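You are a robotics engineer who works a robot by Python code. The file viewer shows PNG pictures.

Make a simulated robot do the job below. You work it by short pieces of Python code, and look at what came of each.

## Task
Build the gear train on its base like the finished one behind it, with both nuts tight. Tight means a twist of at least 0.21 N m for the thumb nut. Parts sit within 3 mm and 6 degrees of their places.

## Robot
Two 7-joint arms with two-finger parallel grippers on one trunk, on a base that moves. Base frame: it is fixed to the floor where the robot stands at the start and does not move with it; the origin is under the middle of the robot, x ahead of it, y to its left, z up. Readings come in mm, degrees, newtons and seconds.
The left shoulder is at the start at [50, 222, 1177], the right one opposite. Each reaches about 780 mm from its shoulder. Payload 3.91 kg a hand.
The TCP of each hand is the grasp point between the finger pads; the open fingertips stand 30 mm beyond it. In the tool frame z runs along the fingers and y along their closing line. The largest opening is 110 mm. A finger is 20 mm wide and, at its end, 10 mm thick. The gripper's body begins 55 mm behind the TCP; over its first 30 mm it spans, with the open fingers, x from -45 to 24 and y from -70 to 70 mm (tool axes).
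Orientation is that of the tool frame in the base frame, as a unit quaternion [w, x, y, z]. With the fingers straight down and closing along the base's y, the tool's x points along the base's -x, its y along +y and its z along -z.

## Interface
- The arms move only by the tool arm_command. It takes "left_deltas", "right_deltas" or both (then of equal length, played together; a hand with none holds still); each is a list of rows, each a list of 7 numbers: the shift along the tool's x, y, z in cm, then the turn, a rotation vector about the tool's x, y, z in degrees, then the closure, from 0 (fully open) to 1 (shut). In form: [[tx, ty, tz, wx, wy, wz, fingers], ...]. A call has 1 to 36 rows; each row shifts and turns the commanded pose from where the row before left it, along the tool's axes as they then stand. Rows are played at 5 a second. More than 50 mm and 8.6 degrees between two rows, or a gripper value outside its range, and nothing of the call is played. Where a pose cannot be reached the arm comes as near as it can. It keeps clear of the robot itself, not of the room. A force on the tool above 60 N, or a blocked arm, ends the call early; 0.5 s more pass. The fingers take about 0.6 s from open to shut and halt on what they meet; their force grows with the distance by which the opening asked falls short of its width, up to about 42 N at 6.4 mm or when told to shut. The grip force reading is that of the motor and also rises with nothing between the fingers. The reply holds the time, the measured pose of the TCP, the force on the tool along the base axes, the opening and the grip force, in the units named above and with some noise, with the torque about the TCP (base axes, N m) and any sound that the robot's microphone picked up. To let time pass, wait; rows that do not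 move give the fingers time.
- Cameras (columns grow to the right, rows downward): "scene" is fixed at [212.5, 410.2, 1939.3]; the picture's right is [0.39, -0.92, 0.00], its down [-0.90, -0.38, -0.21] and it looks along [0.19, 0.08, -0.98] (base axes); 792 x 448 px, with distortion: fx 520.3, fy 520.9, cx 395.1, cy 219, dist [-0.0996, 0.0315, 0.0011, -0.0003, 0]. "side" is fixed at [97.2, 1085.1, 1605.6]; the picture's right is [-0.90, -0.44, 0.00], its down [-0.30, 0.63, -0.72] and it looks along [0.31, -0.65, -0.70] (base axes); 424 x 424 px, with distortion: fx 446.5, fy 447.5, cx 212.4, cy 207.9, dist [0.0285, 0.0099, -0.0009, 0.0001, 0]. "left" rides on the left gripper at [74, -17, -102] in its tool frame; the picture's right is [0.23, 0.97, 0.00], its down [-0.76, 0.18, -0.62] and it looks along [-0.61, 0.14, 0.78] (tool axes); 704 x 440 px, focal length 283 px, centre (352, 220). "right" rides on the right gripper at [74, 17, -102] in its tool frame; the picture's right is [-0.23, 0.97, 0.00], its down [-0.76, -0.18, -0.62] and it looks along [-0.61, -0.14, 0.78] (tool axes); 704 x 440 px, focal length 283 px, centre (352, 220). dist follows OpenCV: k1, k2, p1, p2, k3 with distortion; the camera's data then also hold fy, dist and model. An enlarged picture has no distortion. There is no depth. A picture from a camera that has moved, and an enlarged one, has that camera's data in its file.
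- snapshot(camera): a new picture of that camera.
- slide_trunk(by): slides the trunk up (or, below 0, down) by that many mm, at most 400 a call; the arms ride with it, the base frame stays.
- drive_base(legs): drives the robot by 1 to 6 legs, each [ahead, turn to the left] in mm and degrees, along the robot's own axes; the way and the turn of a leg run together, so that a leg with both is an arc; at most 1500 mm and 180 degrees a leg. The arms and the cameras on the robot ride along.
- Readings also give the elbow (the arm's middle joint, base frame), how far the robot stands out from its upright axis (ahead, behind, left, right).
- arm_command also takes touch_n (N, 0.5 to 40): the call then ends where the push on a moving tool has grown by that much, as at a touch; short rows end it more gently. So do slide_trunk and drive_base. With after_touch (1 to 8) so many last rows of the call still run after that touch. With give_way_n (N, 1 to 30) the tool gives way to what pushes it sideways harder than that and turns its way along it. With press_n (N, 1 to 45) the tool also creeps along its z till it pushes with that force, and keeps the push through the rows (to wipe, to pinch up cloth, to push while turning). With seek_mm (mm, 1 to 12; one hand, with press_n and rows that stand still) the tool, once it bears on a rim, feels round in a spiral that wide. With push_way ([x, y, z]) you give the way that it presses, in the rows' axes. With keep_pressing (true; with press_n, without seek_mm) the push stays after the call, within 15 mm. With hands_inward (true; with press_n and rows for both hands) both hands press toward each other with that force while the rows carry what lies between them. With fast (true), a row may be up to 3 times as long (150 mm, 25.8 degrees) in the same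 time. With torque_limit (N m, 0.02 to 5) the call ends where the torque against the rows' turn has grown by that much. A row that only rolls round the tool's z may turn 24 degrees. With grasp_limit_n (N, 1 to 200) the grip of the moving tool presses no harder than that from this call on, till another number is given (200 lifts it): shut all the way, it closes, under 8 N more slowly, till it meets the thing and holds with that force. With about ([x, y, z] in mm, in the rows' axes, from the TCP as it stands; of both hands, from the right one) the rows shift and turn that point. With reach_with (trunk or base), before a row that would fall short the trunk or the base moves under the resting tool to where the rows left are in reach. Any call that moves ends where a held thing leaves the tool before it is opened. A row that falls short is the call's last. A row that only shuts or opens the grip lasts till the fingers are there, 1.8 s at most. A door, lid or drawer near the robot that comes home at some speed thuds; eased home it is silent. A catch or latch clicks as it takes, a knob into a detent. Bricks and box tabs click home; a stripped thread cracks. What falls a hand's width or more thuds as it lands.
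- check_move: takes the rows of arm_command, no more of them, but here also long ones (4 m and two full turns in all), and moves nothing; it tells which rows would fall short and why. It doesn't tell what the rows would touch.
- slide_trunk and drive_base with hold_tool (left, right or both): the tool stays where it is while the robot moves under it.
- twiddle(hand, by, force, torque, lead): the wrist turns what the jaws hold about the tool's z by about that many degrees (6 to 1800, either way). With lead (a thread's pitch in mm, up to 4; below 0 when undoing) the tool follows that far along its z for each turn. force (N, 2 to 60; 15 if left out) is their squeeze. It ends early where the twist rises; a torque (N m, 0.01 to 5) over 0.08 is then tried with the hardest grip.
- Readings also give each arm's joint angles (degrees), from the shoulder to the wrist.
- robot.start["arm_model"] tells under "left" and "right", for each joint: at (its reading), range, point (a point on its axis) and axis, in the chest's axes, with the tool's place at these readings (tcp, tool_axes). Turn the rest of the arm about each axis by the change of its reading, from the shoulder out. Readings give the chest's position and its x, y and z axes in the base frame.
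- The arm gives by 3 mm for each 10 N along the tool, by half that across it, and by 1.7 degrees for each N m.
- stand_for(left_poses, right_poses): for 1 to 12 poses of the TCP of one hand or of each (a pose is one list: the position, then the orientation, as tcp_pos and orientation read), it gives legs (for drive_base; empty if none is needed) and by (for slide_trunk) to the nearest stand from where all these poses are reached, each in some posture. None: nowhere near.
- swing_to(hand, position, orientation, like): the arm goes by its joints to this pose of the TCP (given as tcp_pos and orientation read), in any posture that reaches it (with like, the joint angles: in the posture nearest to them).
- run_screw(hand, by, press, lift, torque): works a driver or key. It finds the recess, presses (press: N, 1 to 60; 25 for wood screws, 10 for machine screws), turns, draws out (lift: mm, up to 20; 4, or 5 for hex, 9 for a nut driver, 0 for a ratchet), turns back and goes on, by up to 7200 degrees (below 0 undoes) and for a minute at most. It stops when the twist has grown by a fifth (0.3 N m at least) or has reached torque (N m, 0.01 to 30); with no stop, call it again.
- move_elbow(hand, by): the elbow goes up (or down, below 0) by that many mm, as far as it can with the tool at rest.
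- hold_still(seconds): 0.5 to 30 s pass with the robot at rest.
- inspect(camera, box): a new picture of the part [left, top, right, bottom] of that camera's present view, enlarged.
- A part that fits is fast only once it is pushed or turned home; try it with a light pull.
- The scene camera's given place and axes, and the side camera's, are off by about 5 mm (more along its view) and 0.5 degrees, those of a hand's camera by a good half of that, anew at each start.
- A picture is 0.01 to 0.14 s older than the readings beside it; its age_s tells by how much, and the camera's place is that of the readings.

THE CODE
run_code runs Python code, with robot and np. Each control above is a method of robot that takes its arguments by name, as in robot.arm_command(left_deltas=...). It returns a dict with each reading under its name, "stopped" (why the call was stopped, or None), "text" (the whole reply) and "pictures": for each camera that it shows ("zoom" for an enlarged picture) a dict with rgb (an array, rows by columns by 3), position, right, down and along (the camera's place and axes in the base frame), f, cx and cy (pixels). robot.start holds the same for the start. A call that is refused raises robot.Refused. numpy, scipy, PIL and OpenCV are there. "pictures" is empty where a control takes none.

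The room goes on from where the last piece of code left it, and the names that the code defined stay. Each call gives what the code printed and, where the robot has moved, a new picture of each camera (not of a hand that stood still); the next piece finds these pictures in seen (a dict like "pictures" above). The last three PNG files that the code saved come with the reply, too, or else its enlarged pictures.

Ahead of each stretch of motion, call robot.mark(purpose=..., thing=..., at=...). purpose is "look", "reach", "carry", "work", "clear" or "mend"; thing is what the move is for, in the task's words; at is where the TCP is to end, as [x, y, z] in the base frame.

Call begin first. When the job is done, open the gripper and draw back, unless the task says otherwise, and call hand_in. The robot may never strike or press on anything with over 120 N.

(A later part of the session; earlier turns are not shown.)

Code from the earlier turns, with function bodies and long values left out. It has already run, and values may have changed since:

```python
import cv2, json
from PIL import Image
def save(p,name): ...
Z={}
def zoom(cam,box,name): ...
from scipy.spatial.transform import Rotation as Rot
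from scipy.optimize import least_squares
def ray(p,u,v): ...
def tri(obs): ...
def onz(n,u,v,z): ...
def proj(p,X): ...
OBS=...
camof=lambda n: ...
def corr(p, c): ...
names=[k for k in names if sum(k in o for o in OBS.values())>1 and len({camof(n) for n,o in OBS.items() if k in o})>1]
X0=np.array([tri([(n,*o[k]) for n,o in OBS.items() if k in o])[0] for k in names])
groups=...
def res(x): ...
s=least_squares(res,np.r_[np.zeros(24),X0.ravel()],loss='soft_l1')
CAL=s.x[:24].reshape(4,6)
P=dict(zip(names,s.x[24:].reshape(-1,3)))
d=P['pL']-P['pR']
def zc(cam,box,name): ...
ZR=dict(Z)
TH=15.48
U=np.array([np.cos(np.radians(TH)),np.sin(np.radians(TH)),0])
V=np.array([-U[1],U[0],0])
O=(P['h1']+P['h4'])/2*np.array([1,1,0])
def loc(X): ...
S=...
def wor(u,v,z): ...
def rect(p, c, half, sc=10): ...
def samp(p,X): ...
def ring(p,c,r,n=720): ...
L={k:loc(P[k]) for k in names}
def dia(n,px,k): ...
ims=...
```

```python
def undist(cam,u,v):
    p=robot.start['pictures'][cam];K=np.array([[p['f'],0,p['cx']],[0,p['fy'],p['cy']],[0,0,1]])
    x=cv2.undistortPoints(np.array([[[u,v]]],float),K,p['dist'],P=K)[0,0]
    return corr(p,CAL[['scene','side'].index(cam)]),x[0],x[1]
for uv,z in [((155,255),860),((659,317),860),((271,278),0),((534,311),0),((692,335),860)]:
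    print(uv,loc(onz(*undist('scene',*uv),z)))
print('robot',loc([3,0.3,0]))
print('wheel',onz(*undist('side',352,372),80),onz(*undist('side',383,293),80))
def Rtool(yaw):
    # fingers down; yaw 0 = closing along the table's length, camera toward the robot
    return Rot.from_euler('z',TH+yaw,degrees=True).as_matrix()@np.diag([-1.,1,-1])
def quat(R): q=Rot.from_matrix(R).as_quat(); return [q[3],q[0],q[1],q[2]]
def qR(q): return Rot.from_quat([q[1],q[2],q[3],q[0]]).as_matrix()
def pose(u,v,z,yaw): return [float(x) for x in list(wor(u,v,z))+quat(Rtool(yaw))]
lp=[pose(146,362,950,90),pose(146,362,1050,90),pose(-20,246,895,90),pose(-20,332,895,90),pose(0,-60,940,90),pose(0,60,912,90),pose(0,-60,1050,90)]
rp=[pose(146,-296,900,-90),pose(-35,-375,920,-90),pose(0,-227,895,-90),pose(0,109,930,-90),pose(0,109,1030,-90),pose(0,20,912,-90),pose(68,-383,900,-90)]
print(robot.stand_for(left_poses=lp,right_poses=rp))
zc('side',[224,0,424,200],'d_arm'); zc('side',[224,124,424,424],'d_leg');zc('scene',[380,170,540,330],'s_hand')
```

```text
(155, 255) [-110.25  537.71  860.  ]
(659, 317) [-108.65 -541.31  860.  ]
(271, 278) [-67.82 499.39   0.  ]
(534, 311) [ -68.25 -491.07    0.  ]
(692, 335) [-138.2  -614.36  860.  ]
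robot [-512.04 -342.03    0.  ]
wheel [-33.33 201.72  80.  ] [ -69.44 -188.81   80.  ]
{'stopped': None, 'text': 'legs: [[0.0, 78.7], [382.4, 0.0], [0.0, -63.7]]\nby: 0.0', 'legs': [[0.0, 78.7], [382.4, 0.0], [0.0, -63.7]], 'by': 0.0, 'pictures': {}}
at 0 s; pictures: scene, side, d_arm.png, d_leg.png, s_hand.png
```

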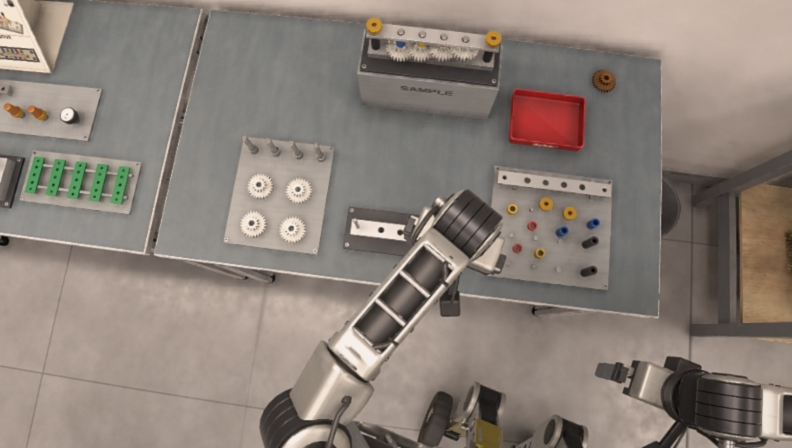

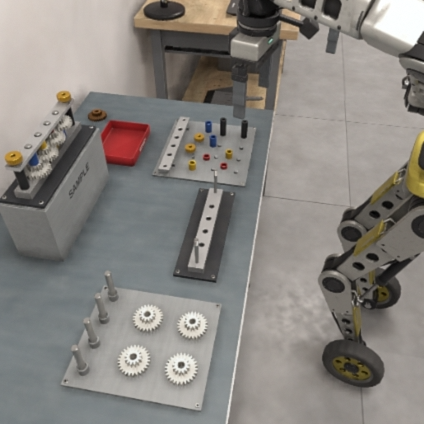

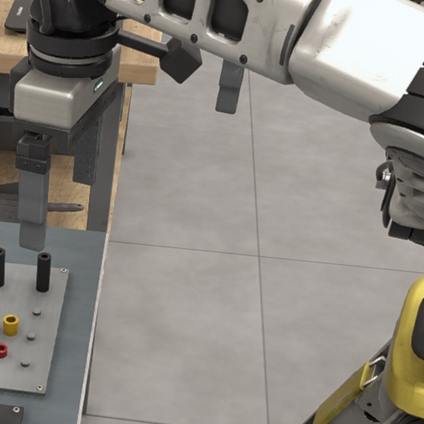

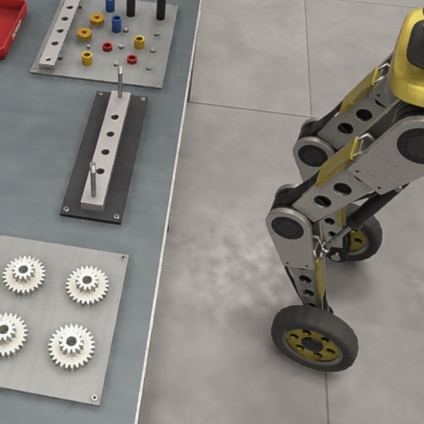

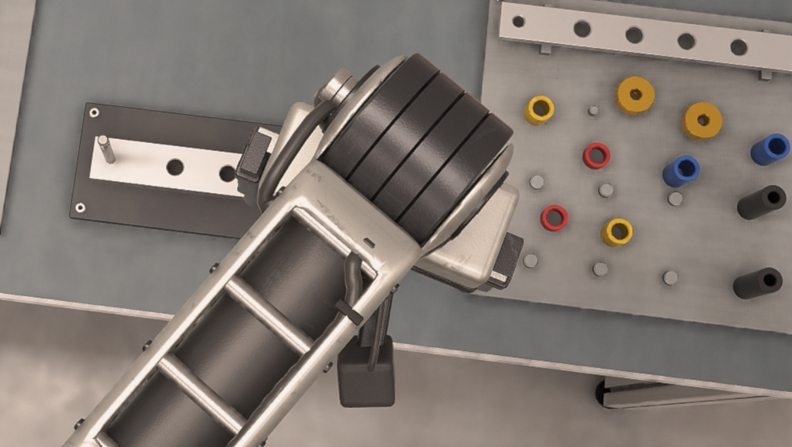

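```python
AM=robot.start['arm_model']
def fk(h,q,all=False):
    m=AM[h];R=np.eye(3);t=np.zeros(3);pts=[]
    for i in range(7):
        a=np.array(m['axis'][i]);a=a/np.linalg.norm(a);p=np.array(m['point'][i])
        pts.append(R@p+t)
        Ri=Rot.from_rotvec(a*np.radians(q[i]-m['at'][i])).as_matrix()
        t=t+R@(p-Ri@p);R=R@Ri
    out=R@np.array(m['tcp'])+t,R@np.array(m['tool_axes']).T
    return (out+(pts,)) if all else out
def ik(h,p,R,q0):
    rg=np.array(AM[h]['range'])
    def f(q):
        pp,RR=fk(h,q);return np.r_[pp-p,200*Rot.from_matrix(RR@R.T).as_rotvec(),0.02*(q-q0)]
    s=least_squares(f,np.clip(q0,rg[:,0]+1,rg[:,1]-1),bounds=(rg[:,0],rg[:,1]));return s.x,np.linalg.norm(s.fun[:6])
Rb=Rot.from_euler('z',TH,degrees=True).as_matrix()
for su,sv in [(-380,-15)]:
  c=wor(su,sv,1175)
  for h,yaws,pts in [('left',[90,-90],[(146,362,950),(146,362,1050),(146,211,950),(0,-60,1050),(0,-60,940),(0,60,912),(-20,246,895),(-20,332,895)]),('right',[-90,90],[(0,-227,895),(0,20,912),(146,-296,900),(-35,-375,920),(0,109,930),(0,109,1030),(0,-109,975),(68,-383,900)])]:
    for yaw in yaws:
        q=np.array(AM[h]['at']);p0,R0=fk(h,q)
        p1=Rb.T@(wor(*pts[0])-c)
        for t in np.linspace(.1,1,10): q,e=ik(h,p0+(p1-p0)*t,Rb.T@Rtool(yaw*t),q)
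        for pt in pts:
            q,e=ik(h,Rb.T@(wor(*pt)-c),Rb.T@Rtool(yaw),q);print(h,yaw,pt,q.round(0),round(e,1),(fk(h,q,True)[2][3]+[su,sv,1175]).round(0))
```

```text
left 90 (146, 362, 950) [-59. 147.  17.  70. 141. -56.  93.] 0.0 [-103.  364. 1287.]
left 90 (146, 362, 1050) [-48. 147.  18.  69. 142. -69.  93.] 0.0 [-129.  364. 1329.]
left 90 (146, 211, 950) [-66. 147.  45.  83. 116. -61. 126.] 12.0 [ -89.  358. 1267.]
left 90 (0, -60, 1050) [-66. 147.  77. 118. 107. -63. 172.] 100.2 [ -90.  353. 1277.]
left 90 (0, -60, 940) [-66. 147.  60. 122.  98. -46. 172.] 123.3 [ -89.  355. 1271.]
left 90 (0, 60, 912) [-66. 147.  51. 120.  96. -50. 168.] 49.1 [ -89.  356. 1268.]
left 90 (-20, 246, 895) [-62. 127.  36. 121.  89. -55. 149.] 0.0 [-158.  439. 1249.]
left 90 (-20, 332, 895) [-56. 111.  30. 116.  89. -60. 131.] 0.0 [-223.  481. 1227.]
left -90 (146, 362, 950) [-66. 137.  38.  70. 121. -65. -78.] 0.0 [-117.  401. 1252.]
left -90 (146, 362, 1050) [-55. 137.  39.  69. 123. -77. -79.] 0.0 [-135.  400. 1292.]
left -90 (146, 211, 950) [-66. 147.  45.  83. 116. -61. -54.] 12.2 [ -89.  358. 1267.]
left -90 (0, -60, 1050) [-66. 147.  77. 118. 107. -63.  -8.] 100.3 [ -90.  353. 1277.]
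left -90 (0, -60, 940) [-66. 147.  60. 122.  97. -46.  -7.] 123.4 [ -89.  355. 1271.]
left -90 (0, 60, 912) [-66. 147.  51. 120.  96. -50. -12.] 49.2 [ -89.  356. 1268.]
left -90 (-20, 246, 895) [-62. 127.  36. 121.  89. -55. -31.] 0.0 [-158.  439. 1249.]
left -90 (-20, 332, 895) [-56. 111.  30. 116.  89. -60. -49.] 0.0 [-222.  481. 1227.]
right -90 (0, -227, 895) [  82.   55.  -99.  117. -101.   78.  -27.] 0.0 [-144. -469. 1147.]
right -90 (0, 20, 912) [ 82.   9. -95.  95. -98.  84.  -3.] 0.0 [ -36. -265. 1134.]
right -90 (146, -296, 900) [ 82.  44. -93.  76. -93.  80. -58.] 0.0 [-105. -430. 1142.]
right -90 (-35, -375, 920) [ 82.  83. -94. 119. -97.  80. -53.] 0.0 [-272. -530. 1165.]
right -90 (0, 109, 930) [ 82.  -8. -92.  78. -97.  87.  -4.] 0.0 [ -41. -176. 1136.]
right -90 (0, 109, 1030) [ 92.  -8. -83.  78. -89.  97.  -4.] 0.0 [ -38. -175. 1187.]
right -90 (0, -109, 975) [ 85.  34. -87. 114. -93.  92. -11.] 0.0 [ -73. -388. 1155.]
right -90 (68, -383, 900) [ 78.  65. -90.  93. -96.  79. -62.] 0.0 [-190. -499. 1145.]
right 90 (0, -227, 895) [ 118.   34. -147.  126. -108.   48. -172.] 50.3 [ -99. -395. 1278.]
right 90 (0, 20, 912) [  98.    5. -113.  100.  -90.   67. -172.] 22.8 [ -34. -247. 1211.]
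right 90 (146, -296, 900) [ 112.   36. -147.  105. -118.   42. -172.] 112.7 [ -95. -403. 1253.]
right 90 (-35, -375, 920) [ 117.   59. -147.  135. -122.   70. -172.] 113.2 [-176. -486. 1235.]
right 90 (0, 109, 930) [  93.   -8. -104.   85.  -90.   75. -172.] 26.8 [ -38. -177. 1188.]
right 90 (0, 109, 1030) [  94.   -6.  -86.   85.  -90.   93. -172.] 29.8 [ -37. -185. 1197.]
right 90 (0, -109, 975) [ 111.   28. -115.  122.  -90.   70. -172.] 42.7 [ -73. -362. 1262.]
right 90 (68, -383, 900) [ 112.   52. -147.  116. -128.   54. -172.] 125.6 [-147. -466. 1231.]
at 0 s; pictures: none, as the robot has not moved
```

```python
def fl(x): return [round(float(a),3) for a in x]
def mark(purpose,thing,uvz): robot.mark(purpose=purpose,thing=thing,at=fl(wor(*uvz)))
g=wor(-375,-15,0);d=g[:2]-np.array([3.0,0.3]);a=np.degrees(np.arctan2(d[1],d[0]))
mark('reach','shaft',(146.4,362.2,1000))
r=robot.drive_base(legs=[[0,float(a)],[float(np.linalg.norm(d)),0],[0,float(TH-a)]])
print(g,r['text'])
```

```text
[ 47.78 352.04   0.  ] time_s: 9.1
left_tcp_pos: [290.7, 807.7, 1196.8]
left_orientation: [0.0, -0.121, 0.993, 0.0]
left_ft_force: [0.5, 0.0, 0.4]
left_torque: [0.0, -0.02, -0.01]
left_gripper_width: 110.0
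left_finger_force: 0.2
left_joint angles: [-1.1, 125.4, 15.2, 102.0, 127.5, -94.0, 18.7]
left_elbow: [4.5, 817.5, 1350.1]
right_tcp_pos: [297.3, 468.0, 1189.5]
right_orientation: [0.0, -0.12, 0.993, 0.001]
right_ft_force: [0.1, -0.8, 0.2]
right_torque: [0.02, -0.01, -0.02]
right_gripper_width: 109.9
right_finger_force: 0.0
right_joint angles: [112.1, 2.7, -70.4, 99.3, -63.9, 105.1, -76.0]
right_elbow: [407.8, 214.7, 1295.8]
trunk travel left (down, up): [-419.0, 64.0]
robot x, y, heading: [45.5, 348.6, 14.0]
stands out: [394.0, 293.0, 533.0, 293.0]
chest position: [44.5, 348.6, 1176.5]
chest axes: [[0.9708, 0.2398, -0.0001], [-0.2398, 0.9708, 0.0001], [0.0001, -0.0001, 1.0]]
at 9 s; pictures: scene, right, left, side
```

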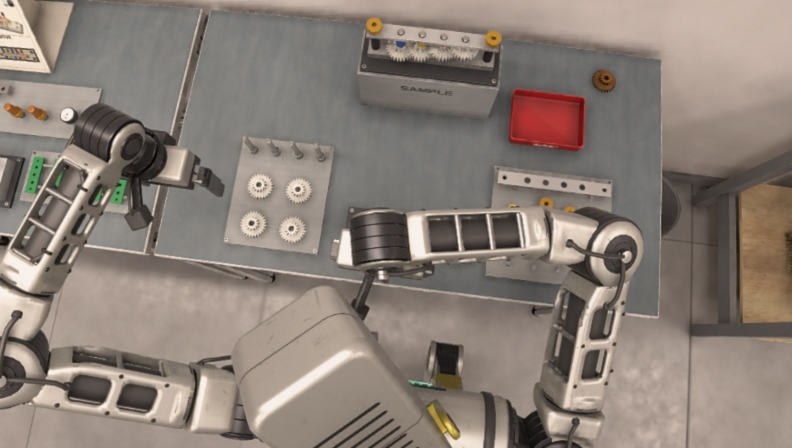

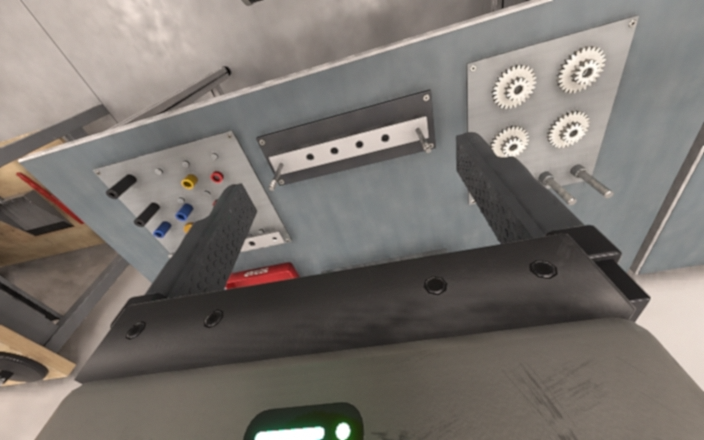

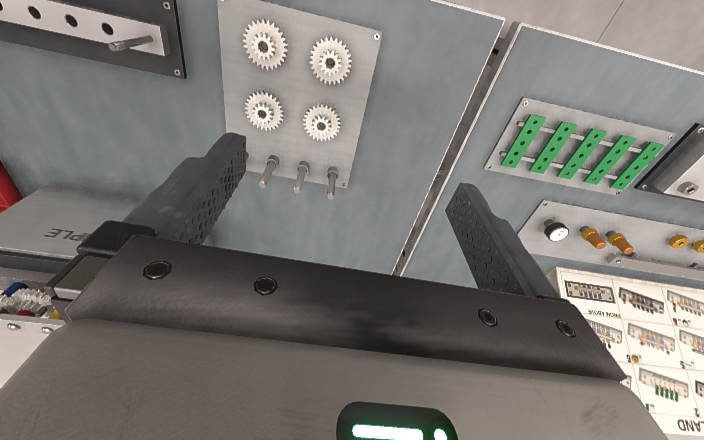

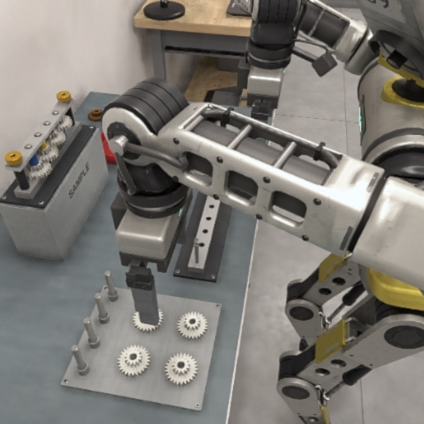

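```python
LAST=r
RD={}
def zc(cam,box,name):
    global LAST
    r=robot.inspect(camera=cam,box=[int(round(b)) for b in box]); p=r['pictures']['zoom']; p['cam']=cam; ZR[name]=p; RD[name]={k:v for k,v in r.items() if k!='pictures'}
    Z[name]=corr(p,CAL[['scene','side','left','right'].index(cam)]); return Z[name]
for n in ZR: ZR[n]['cam']=['scene','side','left','right'][camof(n)]
save(zc('left',[0,262,110,342],'l_sample'),'a.png')
save(zc('left',[195,0,425,205],'l_g2'),'b.png')
save(zc('right',[245,80,450,200],'r_b2'),'c.png')
zc('left',[0,0,200,100],'l_b2');zc('right',[450,10,650,210],'r_g2');zc('right',[85,120,295,255],'r_t2')
print(RD['l_g2'])
```

```text
{'stopped': None, 'text': '2.15 times; it has an f, cx and cy of its own', '2.15 times; it has an f, cx and cy of its own': ''}
at 9 s; pictures: a.png, b.png, c.png
```

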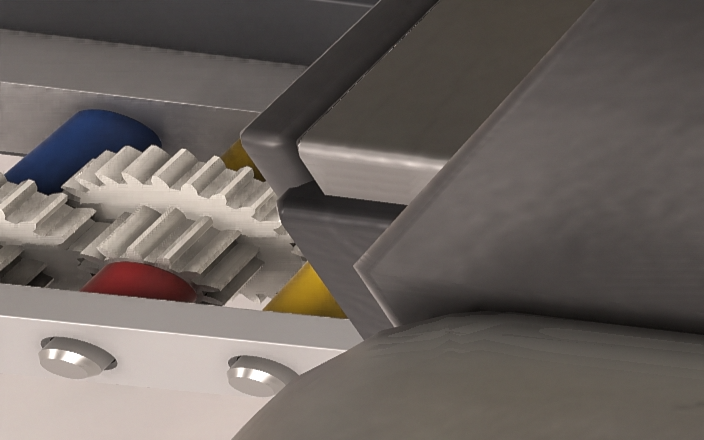

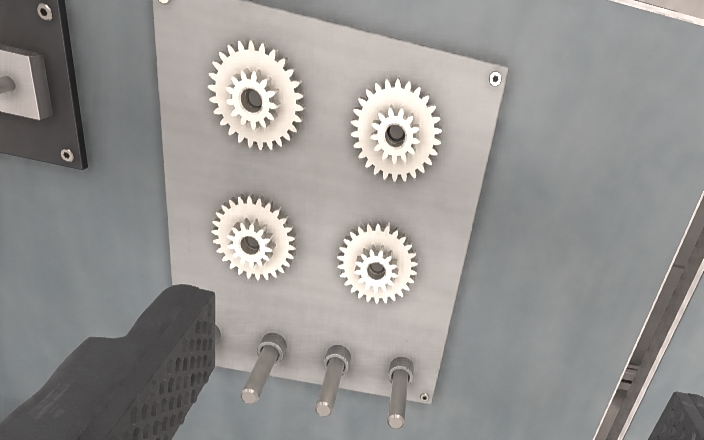

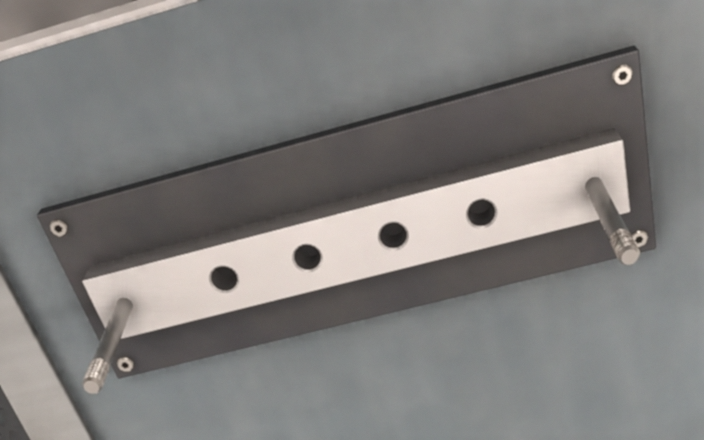

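```python
for n in ['l_sample','l_g2','l_b2','r_b2','r_g2','r_t2']: print(n,ZR[n]['position'],np.round(ZR[n]['along']*1000,1),np.round(ZR[n]['right']*1000,1))
print(seen['left']['position'],seen['left']['along']*1000,seen['right']['position'],seen['right']['along']*1000)
def tiles(n,keys,half=10,sc=8):
    out=[]
    for k in keys:
        im=rect(n,L[k],half,sc).copy();c=int(half*sc)
        cv2.drawMarker(im,(c,c),(255,0,0),cv2.MARKER_CROSS,14,1);cv2.putText(im,k,(2,12),0,.45,(0,255,0),1);out.append(im)
    return out
def grid(ts,w=7):
    while len(ts)%w: ts=ts+[np.zeros_like(ts[0])]
    return np.vstack([np.hstack(ts[i:i+w]) for i in range(0,len(ts),w)])
ts=tiles('l_g2',['gA','gC','gD','shA','shC','gFL','bFL'])+tiles('r_b2',['h1','h4','sLt','sRt','bFL','bFR','bBR'])+tiles('l_b2',['h1','h2','h3','sLt'])+tiles('r_g2',['gA','gD','gFL'])+tiles('r_t2',['r1','y1','k1','k2','b1','b2','tFR'])
Image.fromarray(grid(ts)).save('a.png')
print(robot.snapshot(camera='left').keys())
```

```text
l_sample [ 222.8  772.7 1298. ] [ 557.   283.6 -780.6] [-453.3  891.4    0.4]
l_g2 [ 222.8  772.7 1298. ] [ 557.   283.6 -780.6] [-453.3  891.4    0.4]
l_b2 [ 222.8  772.7 1298. ] [ 557.   283.6 -780.6] [-453.3  891.4    0.4]
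r_b2 [ 221.5  466.2 1291.5] [ 623.7   10.1 -781.6] [-13.7 999.9   2. ]
r_g2 [ 221.5  466.2 1291.5] [ 623.7   10.1 -781.6] [-13.7 999.9   2. ]
r_t2 [ 221.5  466.2 1291.5] [ 623.7   10.1 -781.6] [-13.7 999.9   2. ]
[ 222.8  772.7 1298. ] [ 557.   283.6 -780.6] [ 221.5  466.2 1291.5] [ 623.7   10.1 -781.6]
dict_keys(['stopped', 'text', 'taken', 'pictures'])
at 9 s; pictures: a.png
```

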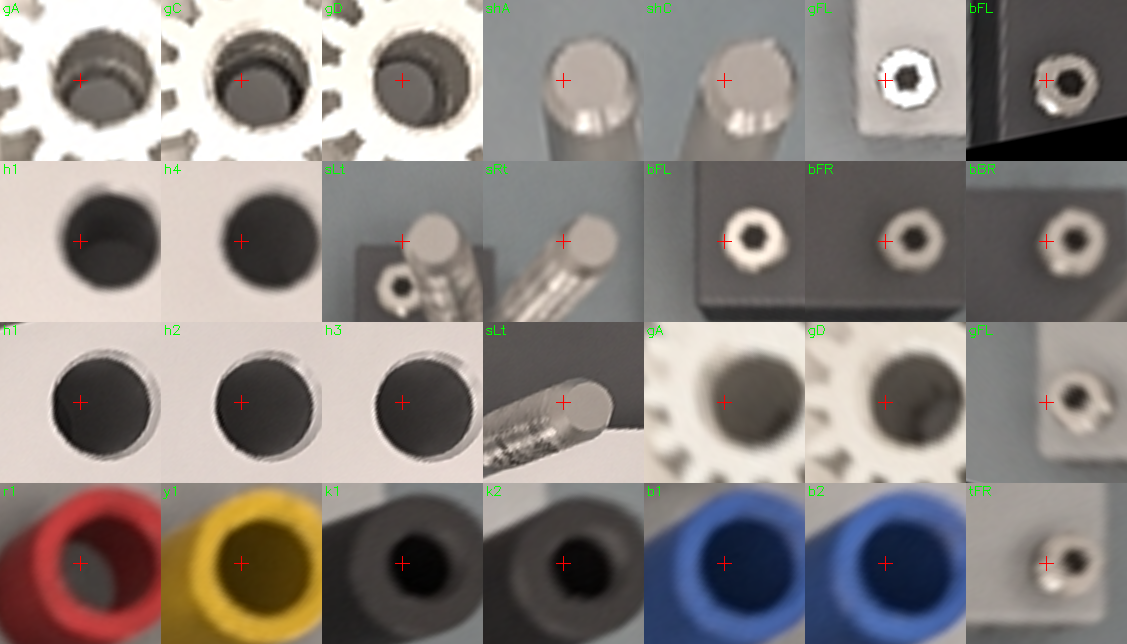

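```python
from scipy.ndimage import gaussian_filter, map_coordinates, gaussian_filter1d
def circ(p,c,r,search=4.5,pol=1,band=0.8,sc=10,arc=None,fixr=False):
    half=r+search+band+1.5;half=np.ceil(half)
    im=rect(p,c,half,sc).astype(float);g=gaussian_filter(np.sqrt(im.mean(-1)),1.2)
    a=np.linspace(0,2*np.pi,90,endpoint=False) if arc is None else np.radians(np.linspace(arc[0],arc[1],70))
    du,dv=np.cos(a),np.sin(a)
    def S(u,v): return map_coordinates(g,[(half-u)*sc,(half-v)*sc],order=1)
    o=np.arange(-search,search+.01,.25);cu,cv_=np.meshgrid(o,o,indexing='ij')
    d=S(cu[...,None]+(r+.5)*du,cv_[...,None]+(r+.5)*dv)-S(cu[...,None]+(r-.5)*du,cv_[...,None]+(r-.5)*dv)
    d=np.abs(d) if pol==0 else d*pol
    sc_=np.sign(d)*np.sqrt(abs(d));i=np.unravel_index(np.argmax(sc_.mean(-1)),cu.shape);x=np.array([cu[i],cv_[i],r])
    for it in range(2):
        rr=x[2]+np.arange(-band,band+.01,.04)
        d=S(x[0]+(rr+.12)*du[:,None],x[1]+(rr+.12)*dv[:,None])-S(x[0]+(rr-.12)*du[:,None],x[1]+(rr-.12)*dv[:,None])
        d=np.abs(d) if pol==0 else d*pol
        e=rr[d.argmax(1)];pu,pv=x[0]+e*du,x[1]+e*dv
        s=least_squares(lambda y:np.r_[np.hypot(pu-y[0],pv-y[1])-(r if fixr else y[2]),(y[2]-r)*(1 if fixr else 0)],x,loss='cauchy',f_scale=.1);x=s.x
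    return np.array([c[0]+x[0],c[1]+x[1],c[2]]),x[2],np.mean(abs(s.fun)<.2)
def spec(k):
    if k[:2]=='sh': return 4.5,0
    if k in('sLt','sRt'): return 3.0,0
    if len(k)==3: return 1.75,1
    if k[0] in 'kn' or k in('pL','pR'): return 4.2,1
    return 6.15,1
def detect(n,keys,off=(0,0),search=2.0,store=True,show=True):
    ts=[]
    for k in keys:
        r_,pol=spec(k);c0=L[k]+[off[0],off[1],0]
        c,rr,q=circ(n,c0,r_,search,pol)
        if store: OBS.setdefault(n,{})[k]=tuple(proj(n,wor(*c)))
        im=rect(n,c,10,6).copy();cv2.circle(im,(60,60),int(round(rr*6)),(255,0,0),1);cv2.putText(im,f'{k} {q:.2f}',(2,12),0,.4,(0,255,0),1);ts.append(im)
        if show: print(n,k,(c-L[k])[:2],round(rr,2),round(q,2))
    return ts
ts=[]
for n,ks in [('l_g2',['gA','gB','gC','gD','shA','shB','shC','gFL','bFL','bBL']),('l_b2',['h1','h2','h3','bFL','bBL','sLt']),('r_b2',['h1','h2','h3','h4','sLt','sRt','bFL','bFR','bBR']),('r_g2',['gA','gB','gC','gD','gFL','gFR']),('r_t2',['r1','y1','k1','k2','b1','b2','tFR','tFL','bFR','bBR'])]:
    ts+=detect(n,ks,(0,-3.3),1.5)
Image.fromarray(grid(ts,9)).save('a.png')
ts=[]
for n in ['s_gears','d_gears','l_gears','l_base','d_base','r_base','r_tray','l_tray','s_tray','d_tray']:
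    ts+=detect(n,[k for k in OBS[n] if k in L and k[0]!='s'],(0,0),1.0,show=False)
Image.fromarray(grid(ts,13)).save('b.png')
```

```text
l_g2 gA [ 0.3  -2.96] 6.0 0.9
l_g2 gB [-0.19 -2.96] 6.05 0.96
l_g2 gC [ 0.14 -2.46] 6.02 0.88
l_g2 gD [ 0.05 -2.44] 6.05 1.0
l_g2 shA [ 0.42 -3.29] 4.6 0.77
l_g2 shB [ 0.64 -3.3 ] 4.59 0.81
l_g2 shC [ 0.33 -3.64] 4.56 0.85
l_g2 gFL [ 0.27 -2.72] 1.45 0.9
l_g2 bFL [-0.33 -3.01] 1.64 1.0
l_g2 bBL [-0.45 -3.43] 1.54 0.88
l_b2 h1 [-0.52 -2.63] 6.05 1.0
l_b2 h2 [-0.65 -2.86] 6.06 0.98
l_b2 h3 [-0.72 -2.72] 6.06 1.0
l_b2 bFL [-0.26 -2.91] 1.74 1.0
l_b2 bBL [-0.28 -3.4 ] 1.71 1.0
l_b2 sLt [-0.53 -3.13] 3.06 0.86
r_b2 h1 [ 0.   -3.87] 5.85 0.99
r_b2 h2 [-0.01 -3.97] 5.83 0.93
r_b2 h3 [-0.01 -3.82] 5.84 0.99
r_b2 h4 [-0.03 -3.74] 5.83 0.95
r_b2 sLt [ 0.29 -3.92] 3.08 0.87
r_b2 sRt [-0.01 -3.6 ] 3.08 0.95
r_b2 bFL [ 0.51 -3.67] 1.46 1.0
r_b2 bFR [ 0.28 -3.59] 1.37 1.0
r_b2 bBR [ 0.22 -3.66] 1.26 0.97
r_g2 gA [ 0.33 -4.14] 5.7 0.59
r_g2 gB [-0.08 -4.18] 5.79 0.58
r_g2 gC [ 0.32 -3.9 ] 5.78 0.82
r_g2 gD [ 0.32 -3.94] 5.77 0.84
r_g2 gFL [ 0.6  -3.63] 1.34 0.81
r_g2 gFR [ 0.4  -3.72] 1.21 0.91
r_t2 r1 [-0.08 -3.41] 5.96 0.84
r_t2 y1 [-0.54 -2.84] 5.89 0.89
r_t2 k1 [-0.18 -2.07] 3.57 0.68
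r_t2 k2 [-0.61 -2.21] 3.53 0.53
r_t2 b1 [-0.34 -2.86] 5.84 0.78
r_t2 b2 [-0.54 -2.49] 5.74 0.6
r_t2 tFR [ 0.16 -3.53] 1.34 0.81
r_t2 tFL [ 0.27 -3.64] 1.36 1.0
r_t2 bFR [ 0.31 -3.57] 1.34 0.98
r_t2 bBR [ 0.16 -3.58] 1.26 0.85
at 9 s; pictures: a.png, b.png
```

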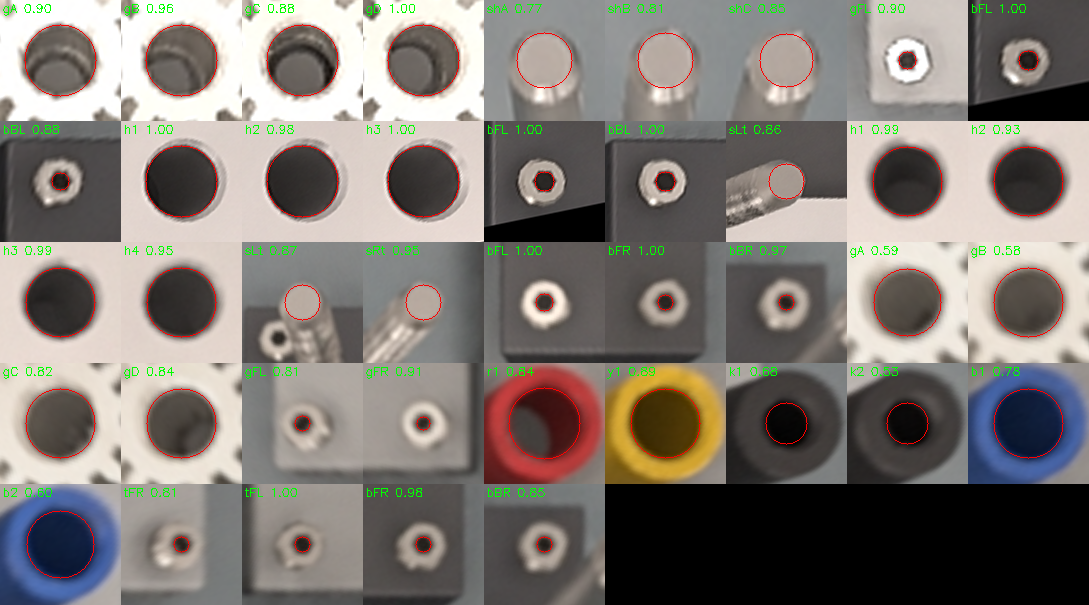

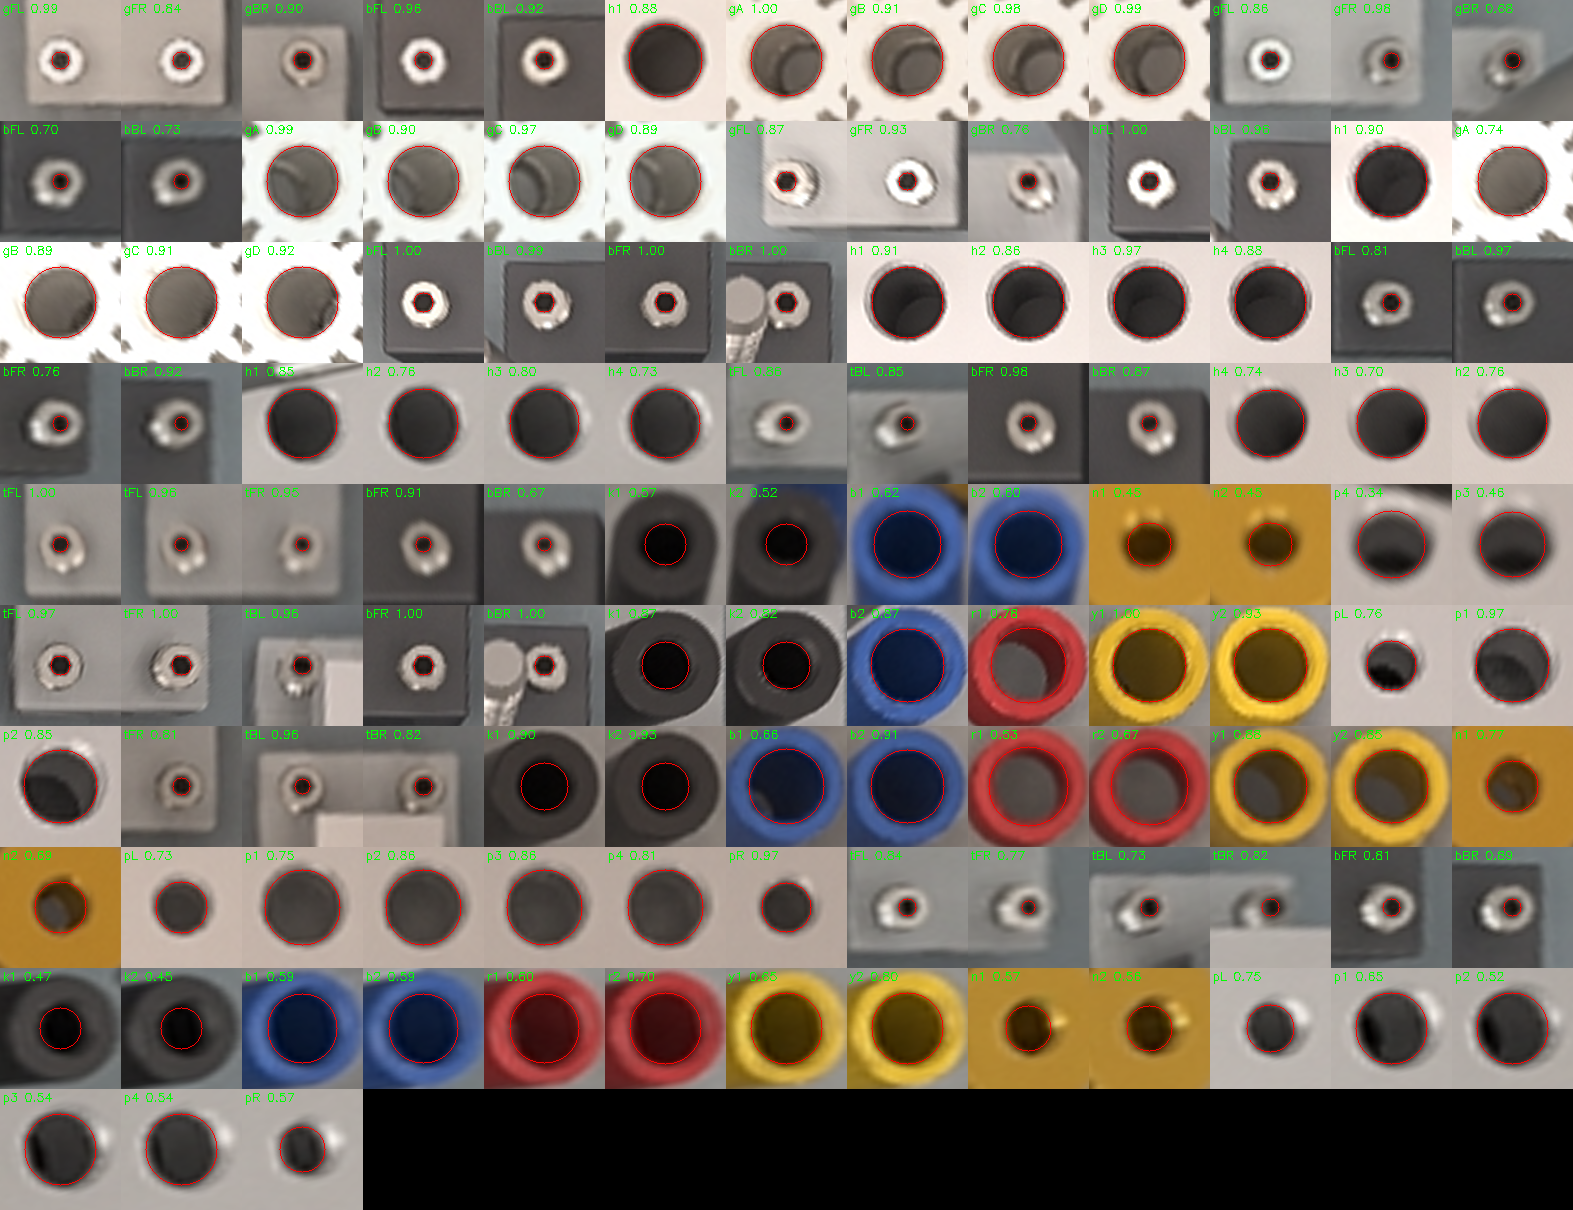

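```python
CAMS=['scene','side','left','right']
PRE={'l_gears','l_base','l_tray','r_base','r_tray'}
ODO=np.zeros(3)
def odo(q,t):
    R=Rot.from_euler('z',t[2],degrees=True).as_matrix();q=dict(q)
    q['position']=R@(q['position']-O)+O+[t[0],t[1],0]
    for k in('right','down','along'): q[k]=R@q[k]
    return q
def fixp(n,C,t,e=None):
    p=ZR[n];i=CAMS.index(p['cam']);q=corr(p,C[i] if e is None else C[i]+e)
    return odo(q,t) if (i<2 or n in PRE) else q
def pkey(n): return (ZR[n]['cam'],)+tuple(np.round(ZR[n]['position'],1))
groups=[['bFL','bBL','bFR','bBR'],['gFL','gFR','gBR','tFL','tFR','tBL','tBR'],['h1','h2','h3','h4'],['sLt','sRt'],['gA','gB','gC','gD'],['shA','shB','shC','shD'],['pL','p1','p2','p3','p4','pR'],['r1','r2'],['y1','y2'],['b1','b2'],['k1','k2'],['n1','n2']]
def bundle(verbose=True):
    global CAL,ODO,PE
    pk=sorted({pkey(n) for n in OBS if ZR[n]['cam'] in('left','right')});N=len(names);ix={k:i for i,k in enumerate(names)}
    ob=[(n,[ix[k] for k in o if k in ix],np.array([o[k] for k in o if k in ix])) for n,o in OBS.items()]
    def un(x): return x[:24].reshape(4,6),x[24:27],x[27:27+3*N].reshape(-1,3),x[27+3*N:].reshape(-1,6)
    cache={}
    def res(x):
        C,t,X,E=un(x);r=[]
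        for n,ii,uv in ob:
            k=pkey(n);e=E[pk.index(k)] if k in pk else None
            key=(C[CAMS.index(k[0])].tobytes(),t.tobytes(),None if e is None else e.tobytes())
            if cache.get(n,(None,))[0]!=key: cache[n]=(key,fixp(n,C,t,e))
            q=cache[n][1];dep=(X[ii]-q['position'])@q['along']
            r.append(((proj(q,X[ii])-uv)*(dep/q['f'])[:,None]/0.15).ravel())
        r.append((C/(np.array([1,1,.55,.55])[:,None]*np.array([3,3,6,.3,.3,.3]))).ravel());r.append(t/[4,4,.3]);r.append((E/[.3,.3,.3,.06,.06,.06]).ravel())
        for g in groups:
            z=X[[ix[k] for k in g],2];r.append((z-z.mean())/.05)
        return np.concatenate(r)
    x0=np.r_[CAL.ravel(),ODO,np.array([P[k] for k in names]).ravel(),np.zeros(6*len(pk))]
    s=least_squares(res,x0,loss='soft_l1',f_scale=2,max_nfev=25)
    CAL,ODO,X,E=un(s.x);PE=dict(zip(pk,E))
    for k in names: P[k]=X[ix[k]];L[k]=loc(P[k])
    for n in ZR: Z[n]=fixp(n,CAL,ODO,PE.get(pkey(n)))
    print('rms',np.sqrt(np.mean(s.fun**2)),'max',abs(s.fun).max());print(CAL,ODO)
    for k in pk: print(k[0],loc(k[1:]).round(0),PE[k])
    if verbose: print('; '.join(f'{k} {L[k]}' for k in names))
def zc(cam,box,name):
    w,h={'scene':(792,448),'side':(424,424)}.get(cam,(704,440))
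    box=[int(np.clip(round(b),0,m)) for b,m in zip(box,(w,h,w,h))]
    p=robot.inspect(camera=cam,box=box)['pictures']['zoom'];p['cam']=cam;ZR[name]=p;Z[name]=fixp(name,CAL,ODO);return Z[name]
import time;t0=time.time();bundle();print(time.time()-t0)
def ikw(h,uvz,yaw,q0):
    Rc=np.array(LAST['chest axes']).T;c=np.array(LAST['chest position'])
    return ik(h,Rc.T@(wor(*uvz)-c),Rc.T@Rtool(yaw),np.array(q0,float))
for q0 in ([100,55,-110,80,-90,70,-90],[100,55,-110,80,90,-70,90],[100,55,70,80,90,-70,-90],[-60,130,30,80,120,-70,-70]):
    q=q0
    for pt in [(146,359,1000),(146,208,950),(0,-63,1000),(0,-63,940),(0,57,912),(-20,243,895),(-20,329,895)]:
        q,e=ikw('left',pt,-90,q);print(pt,q.round(0),round(e,1),fk('left',q,True)[2][3].round(0))
```

```text
rms 1.0082682551090596 max 16.024519468403685
[[ 0.75 -3.32 -3.74  0.13 -0.41  0.16]
 [ 3.12 -1.21  1.88 -0.16  0.19 -0.14]
 [-0.88 -0.75 -0.08 -0.01  0.08 -0.18]
 [ 1.82 -0.2   0.23  0.01 -0.04  0.39]] [ 0.97 -2.18 -0.08]
left [ -94.  344. 1298.] [ 0.    0.04  0.14  0.02 -0.02 -0.07]
left [-151.  -61. 1298.] [-0.03 -0.07 -0.14 -0.02  0.03  0.04]
right [-303. -326. 1293.] [ 0.09 -0.09  0.32 -0.   -0.01  0.02]
right [-177.   49. 1292.] [-0.04  0.09 -0.31  0.    0.01  0.02]
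b1 [  42.84 -319.65  894.25]; b2 [  67.83 -385.18  894.24]; bBL [ 36.95 124.65 869.1 ]; bBR [  36.68 -130.4   869.09]; bFL [-37.35 124.77 869.1 ]; bFR [ -37.66 -130.25  869.09]; gA [ 65.25 328.58 884.02]; gB [ 65.17 243.17 884.02]; gBR [168.82 189.94 866.92]; gC [-19.13 328.5  884.01]; gD [-20.23 243.23 884.01]; gFL [-58.19 381.91 866.91]; gFR [-58.41 190.06 866.93]; h1 [ -0.37  56.81 882.31]; h2 [ -0.4   17.1  882.33]; h3 [ -0.46 -22.67 882.33]; h4 [ -0.48 -62.42 882.34]; k1 [ -35.84 -376.48  915.43]; k2 [  24.42 -376.6   915.43]; n1 [  98.56 -282.65  880.15]; n2 [  84.59 -334.25  880.15]; p1 [ 145.08 -238.61  880.04]; p2 [ 145.07 -278.45  880.04]; p3 [ 145.02 -318.18  880.04]; p4 [ 144.98 -357.99  880.04]; pL [ 145.14 -189.8   880.04]; pR [ 144.96 -406.79  880.04]; r1 [  -2.2  -230.01  874.4 ]; r2 [  49.4  -258.09  874.41]; sLt [ -0.48 105.72 954.55]; sRt [  -0.64 -111.14  954.55]; shA [145.79 358.54 943.95]; shB [145.56 308.18 943.98]; shC [145.57 258.02 943.99]; shD [145.43 207.92 944.01]; tBL [ 168.45 -175.89  866.93]; tBR [ 168.16 -422.89  866.91]; tFL [ -58.79 -175.42  866.95]; tFR [ -59.05 -422.58  866.91]; y1 [  -8.28 -276.1   884.29]; y2 [  78.04 -211.43  884.29]
2.420546770095825
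(146, 359, 1000) [ 124.   50. -147.  112. -120.   56. -172.] 164.1 [225. 443.  99.]
(146, 208, 950) [ 121.   31. -147.  110. -107.   44. -172.] 107.4 [283. 366. 119.]
(0, -63, 1000) [  93.   10.  -91.  101.  -90.   89. -172.] 23.0 [346. 252.  18.]
(0, -63, 940) [  96.    8. -106.  101.  -90.   75. -172.] 20.8 [346. 242.  28.]
(0, 57, 912) [ 114.   18. -133.  117.  -90.   50. -172.] 27.1 [318. 299. 107.]
(-20, 243, 895) [ 116.   47. -147.  132. -116.   57. -172.] 62.2 [247. 433.  77.]
(-20, 329, 895) [ 112.   59. -147.  131. -126.   66. -172.] 103.3 [208. 471.  47.]
(146, 359, 1000) [ 101.   55. -104.   73.   97.  -86.  -71.] 0.0 [233. 456.  29.]
(146, 208, 950) [  95.   41. -105.   81.   95.  -79.  -49.] 0.0 [286. 404.  15.]
(0, -63, 1000) [ 101.    9. -100.   97.  100.  -81.   -2.] 0.0 [342. 248.  55.]
(0, -63, 940) [  96.    8. -105.   96.   94.  -76.   -1.] 0.0 [347. 243.  24.]
(0, 57, 912) [  96.   29. -111.  112.   88.  -71.   -7.] 0.0 [318. 352.  19.]
(-20, 243, 895) [  98.   66. -118.  122.   81.  -70.  -31.] 0.0 [189. 486.   9.]
(-20, 329, 895) [  99.   79. -119.  117.   82.  -72.  -50.] 0.0 [124. 511.   2.]
(146, 359, 1000) [122. -16. 147. 100. 164.  -8. -72.] 155.5 [305. 150. 137.]
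(146, 208, 950) [117. -23. 145.  81.  52.  56.  58.] 0.1 [305. 116. 113.]
(0, -63, 1000) [ 89. -23. 147.   2.  49. 113. 116.] 158.4 [328. 116. -19.]
(0, -63, 940) [ 81. -23. 147.   2.  45. 105. 115.] 154.1 [323. 116. -58.]
(0, 57, 912) [ 77. -23. 139.   2.  36. 108. 114.] 163.4 [319. 119. -77.]
(-20, 243, 895) [120. -23. 147. 120.  82.  44.  13.] 18.4 [299. 116. 126.]
(-20, 329, 895) [117. -14. 140. 117.  80.  42.   5.] 0.0 [317. 162. 120.]
(146, 359, 1000) [-58. 134.  36.  73. 121. -70. -77.] 0.0 [242. 427. 101.]
(146, 208, 950) [-66. 147.  43.  83. 117. -61. -54.] 3.3 [291. 373.  91.]
(0, -63, 1000) [-66. 147.  69. 120. 103. -56.  -6.] 100.6 [290. 369.  99.]
(0, -63, 940) [-66. 147.  60. 122.  97. -47.  -5.] 116.5 [291. 370.  96.]
(0, 57, 912) [-66. 147.  50. 120.  95. -51. -10.] 42.6 [291. 371.  93.]
(-20, 243, 895) [-60. 124.  34. 122.  88. -55. -30.] 0.0 [212. 462.  73.]
(-20, 329, 895) [-54. 108.  28. 117.  88. -62. -49.] 0.0 [142. 502.  46.]
at 9 s; pictures: none, as the robot has not moved
```

```python
def cur(h,r=None):
    r=r or LAST; return np.array(r[h+'_tcp_pos'],float),qR(r[h+'_orientation'])
def state(h,r=None):
    r=r or LAST;p,R=cur(h,r);Rl=Rb.T@R
    yaw=np.degrees(np.arctan2(-Rl[0,1],Rl[1,1]))
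    print(f"{h} t={r['time_s']} pos {loc(p)} yaw {yaw:.2f} zlean {np.degrees(Rl[:2,2])} F {Rb.T@r[h+'_ft_force']} T {Rb.T@r[h+'_torque']} w {r[h+'_gripper_width']} grip {r[h+'_finger_force']} chest {loc(r['chest position'])} q {np.round(r[h+'_joint angles'])} stop {r['stopped']}")
    ex={k:v for k,v in r.items() if k not in robot.start}
    if ex: print('   ',ex)
def path(pts,rad=40,vmax=42,acc=14,vend=None,nmin=1):
    pts=[np.array(p,float) for p in pts];d=[pts[0]]
    for i in range(1,len(pts)-1):
        a,b,c=pts[i-1:i+2];la,lc=np.linalg.norm(b-a),np.linalg.norm(c-b)
        rr=rad[i-1] if not np.isscalar(rad) else rad
        r1,r2=(rr,rr) if np.isscalar(rr) else rr
        s=b+(a-b)/la*min(r1,la*(1 if i==1 else .5));e=b+(c-b)/lc*min(r2,lc*(1 if i==len(pts)-2 else .5))
        d+=[(1-t)**2*s+2*t*(1-t)*b+t*t*e for t in np.linspace(0,1,15)]
    d=np.array(d+[pts[-1]]);s=np.r_[0,np.cumsum(np.linalg.norm(np.diff(d,axis=0),axis=1))];S=s[-1]
    if S<1e-6: return np.array([pts[-1]]*nmin),np.arange(1,nmin+1)/nmin
    g=np.linspace(0,S,2001);m=(g[1:]+g[:-1])/2
    v=np.minimum(vmax,np.sqrt(2*acc*np.minimum(m,(S-m)*.6)));T=np.r_[0,np.cumsum(np.diff(g)/v)]
    n=max(nmin,int(np.ceil(T[-1])));ss=np.interp(np.arange(1,n+1)/n*T[-1],T,g)
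    return np.stack([np.interp(ss,s,d[:,i]) for i in range(3)],1),ss/S
GW={'left':110.,'right':110.};CMD={}
def rows(h,wps,yaw=-90,w=None,R1=None,start=None,wspan=(0,.7),**kw):
    p0,R0=start or cur(h);R1=Rtool(yaw) if R1 is None else R1
    rv=Rot.from_matrix(R1@R0.T).as_rotvec();ang=np.degrees(np.linalg.norm(rv));nmin=kw.pop('nmin',1)
    while True:
        ps,fr=path([p0]+[wor(*x) for x in wps],nmin=nmin,**kw)
        if np.diff(np.r_[0,fr]).max()*ang<8.4: break
        nmin=len(fr)+1
    out=[];p,R=p0,R0;w0=GW[h];w=w0 if w is None else w
    for x,f in zip(ps,fr):
        Rn=Rot.from_rotvec(rv*f).as_matrix()@R0
        ww=w0+(w-w0)*np.clip((f-wspan[0])/(wspan[1]-wspan[0]),0,1)
        out.append([float(a) for a in np.r_[R.T@(x-p)/10,np.degrees(Rot.from_matrix(R.T@Rn).as_rotvec()),1-ww/110]]);p,R=x,Rn
    return out,(p,R),w
def move(h,wps,yaw=-90,w=None,opt={},quiet=False,**kw):
    global LAST
    rw,end,w=rows(h,wps,yaw,w,**kw)
    LAST=robot.arm_command(**{h+'_deltas':rw},**opt);GW[h]=w;CMD[h]=end
    if not quiet: print(len(rw),'rows to',np.array(wps[-1],float),end=' -> ');state(h)
    return LAST
k=L['k1'];tgt=(k[0],k[1],962)
wp=[(k[0],k[1],1040),tgt]
rw,_,_=rows('right',wp,w=36,rad=[(200,60)])
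c=robot.check_move(right_deltas=rw);print(c['text'])
mark('reach','black post',(k[0],k[1],916))
move('right',wp,w=36,rad=[(200,60)])
```

```text
every row is in reach
16 rows to [ -35.84 -376.48  962.  ] -> right t=12.7 pos [ -33.85 -376.71  961.4 ] yaw -89.79 zlean [-0.07  0.09] F [0.18 0.26 0.9 ] T [0.01 0.02 0.03] w 36.4 grip 0.1 chest [-379.36  -16.22 1176.6 ] q [ 90.  81. -95. 119. -92.  86. -54.] stop None
    {"right joints allow a turn about the tool's z of": [220.0, -110.0]}
at 13 s; pictures: scene, right, side
```

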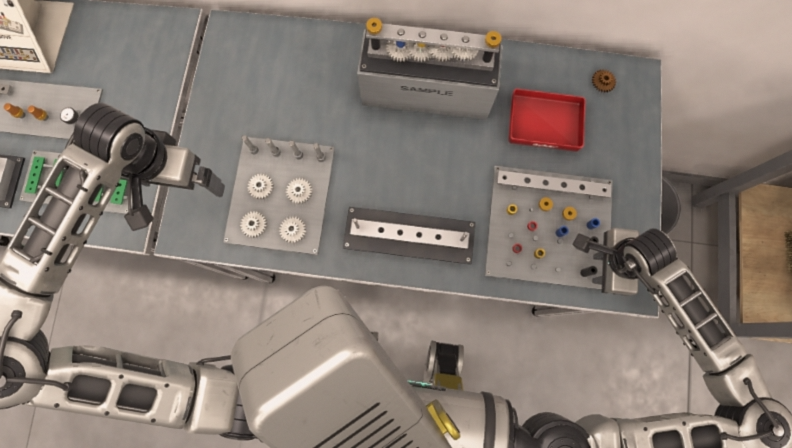

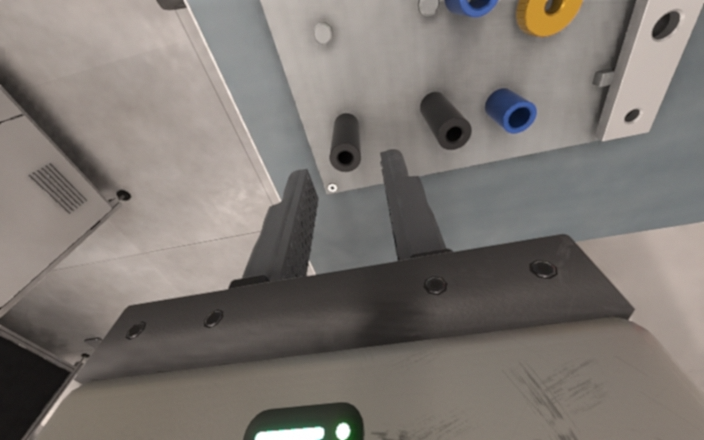

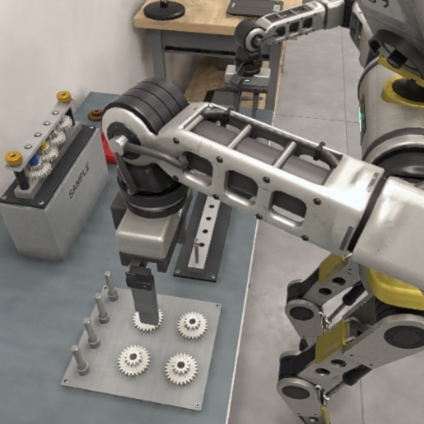

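```python
print(LAST['pictures'].keys())
MOUNT={}
for h in('left','right'):
    p=robot.start['pictures'][h];t,R=cur(h,robot.start);B=np.stack([p['right'],p['down'],p['along']],1)
    MOUNT[h]=(R.T@(p['position']-t),R.T@B);print(h,MOUNT[h][0],(MOUNT[h][1]*100).T)
def tcp_of(h,p):
    B=np.stack([p['right'],p['down'],p['along']],1);R=Rot.from_matrix(B@MOUNT[h][1].T).as_matrix();return p['position']-R@MOUNT[h][0],R
for p in [LAST['pictures'].get('right'),seen['right']]:
    if p: print(loc(tcp_of('right',p)[0]))
zc('right',[290,0,704,258],'r_k1');print(loc(tcp_of('right',ZR['r_k1'])[0]))
ts=detect('r_k1',['k1','k2','b2','tFR','pR','p4'],search=4)
zc('scene',[340,195,480,275],'s_base')
ts+=detect('s_base',['h1','h2','h3','h4','bFL','bFR','bBL','bBR','sLt','sRt'],search=1)
Image.fromarray(grid(ts,8)).save('a.png');save(Z['r_k1'],'b.png')
```

```text
dict_keys([])
left [  73.5   -18.7  -102.46] [[ 22.87  97.35  -0.19]
 [-76.1   17.76 -62.39]
 [-60.7   14.42  78.15]]
right [  74.19   17.01 -103.61] [[-22.57  97.42   0.18]
 [-76.34 -17.58 -62.15]
 [-60.52 -14.16  78.33]]
[ -35.35 -378.8   960.36]
[ -35.35 -378.8   960.36]
r_k1 k1 [-1.09  2.02] 4.02 1.0
r_k1 k2 [-0.9  2. ] 4.01 1.0
r_k1 b2 [-0.9   2.05] 6.07 1.0
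r_k1 tFR [-1.27  2.07] 1.24 1.0
r_k1 pR [-0.86  1.89] 4.1 0.84
r_k1 p4 [-0.75  1.93] 6.2 0.99
s_base h1 [-0.28 -0.15] 6.15 0.7
s_base h2 [-0.13 -0.15] 5.99 0.84
s_base h3 [-0.16 -0.15] 6.03 0.75
s_base h4 [-0.15 -0.1 ] 6.02 0.89
s_base bFL [-0.16 -0.1 ] 1.64 1.0
s_base bFR [-0.11 -0.11] 1.64 1.0
s_base bBL [-0.1  -0.03] 1.64 1.0
s_base bBR [-0.1  -0.05] 1.64 1.0
s_base sLt [-0.08 -0.16] 3.1 0.81
s_base sRt [-0.1  -0.26] 3.07 0.8
at 13 s; pictures: a.png, b.png
```

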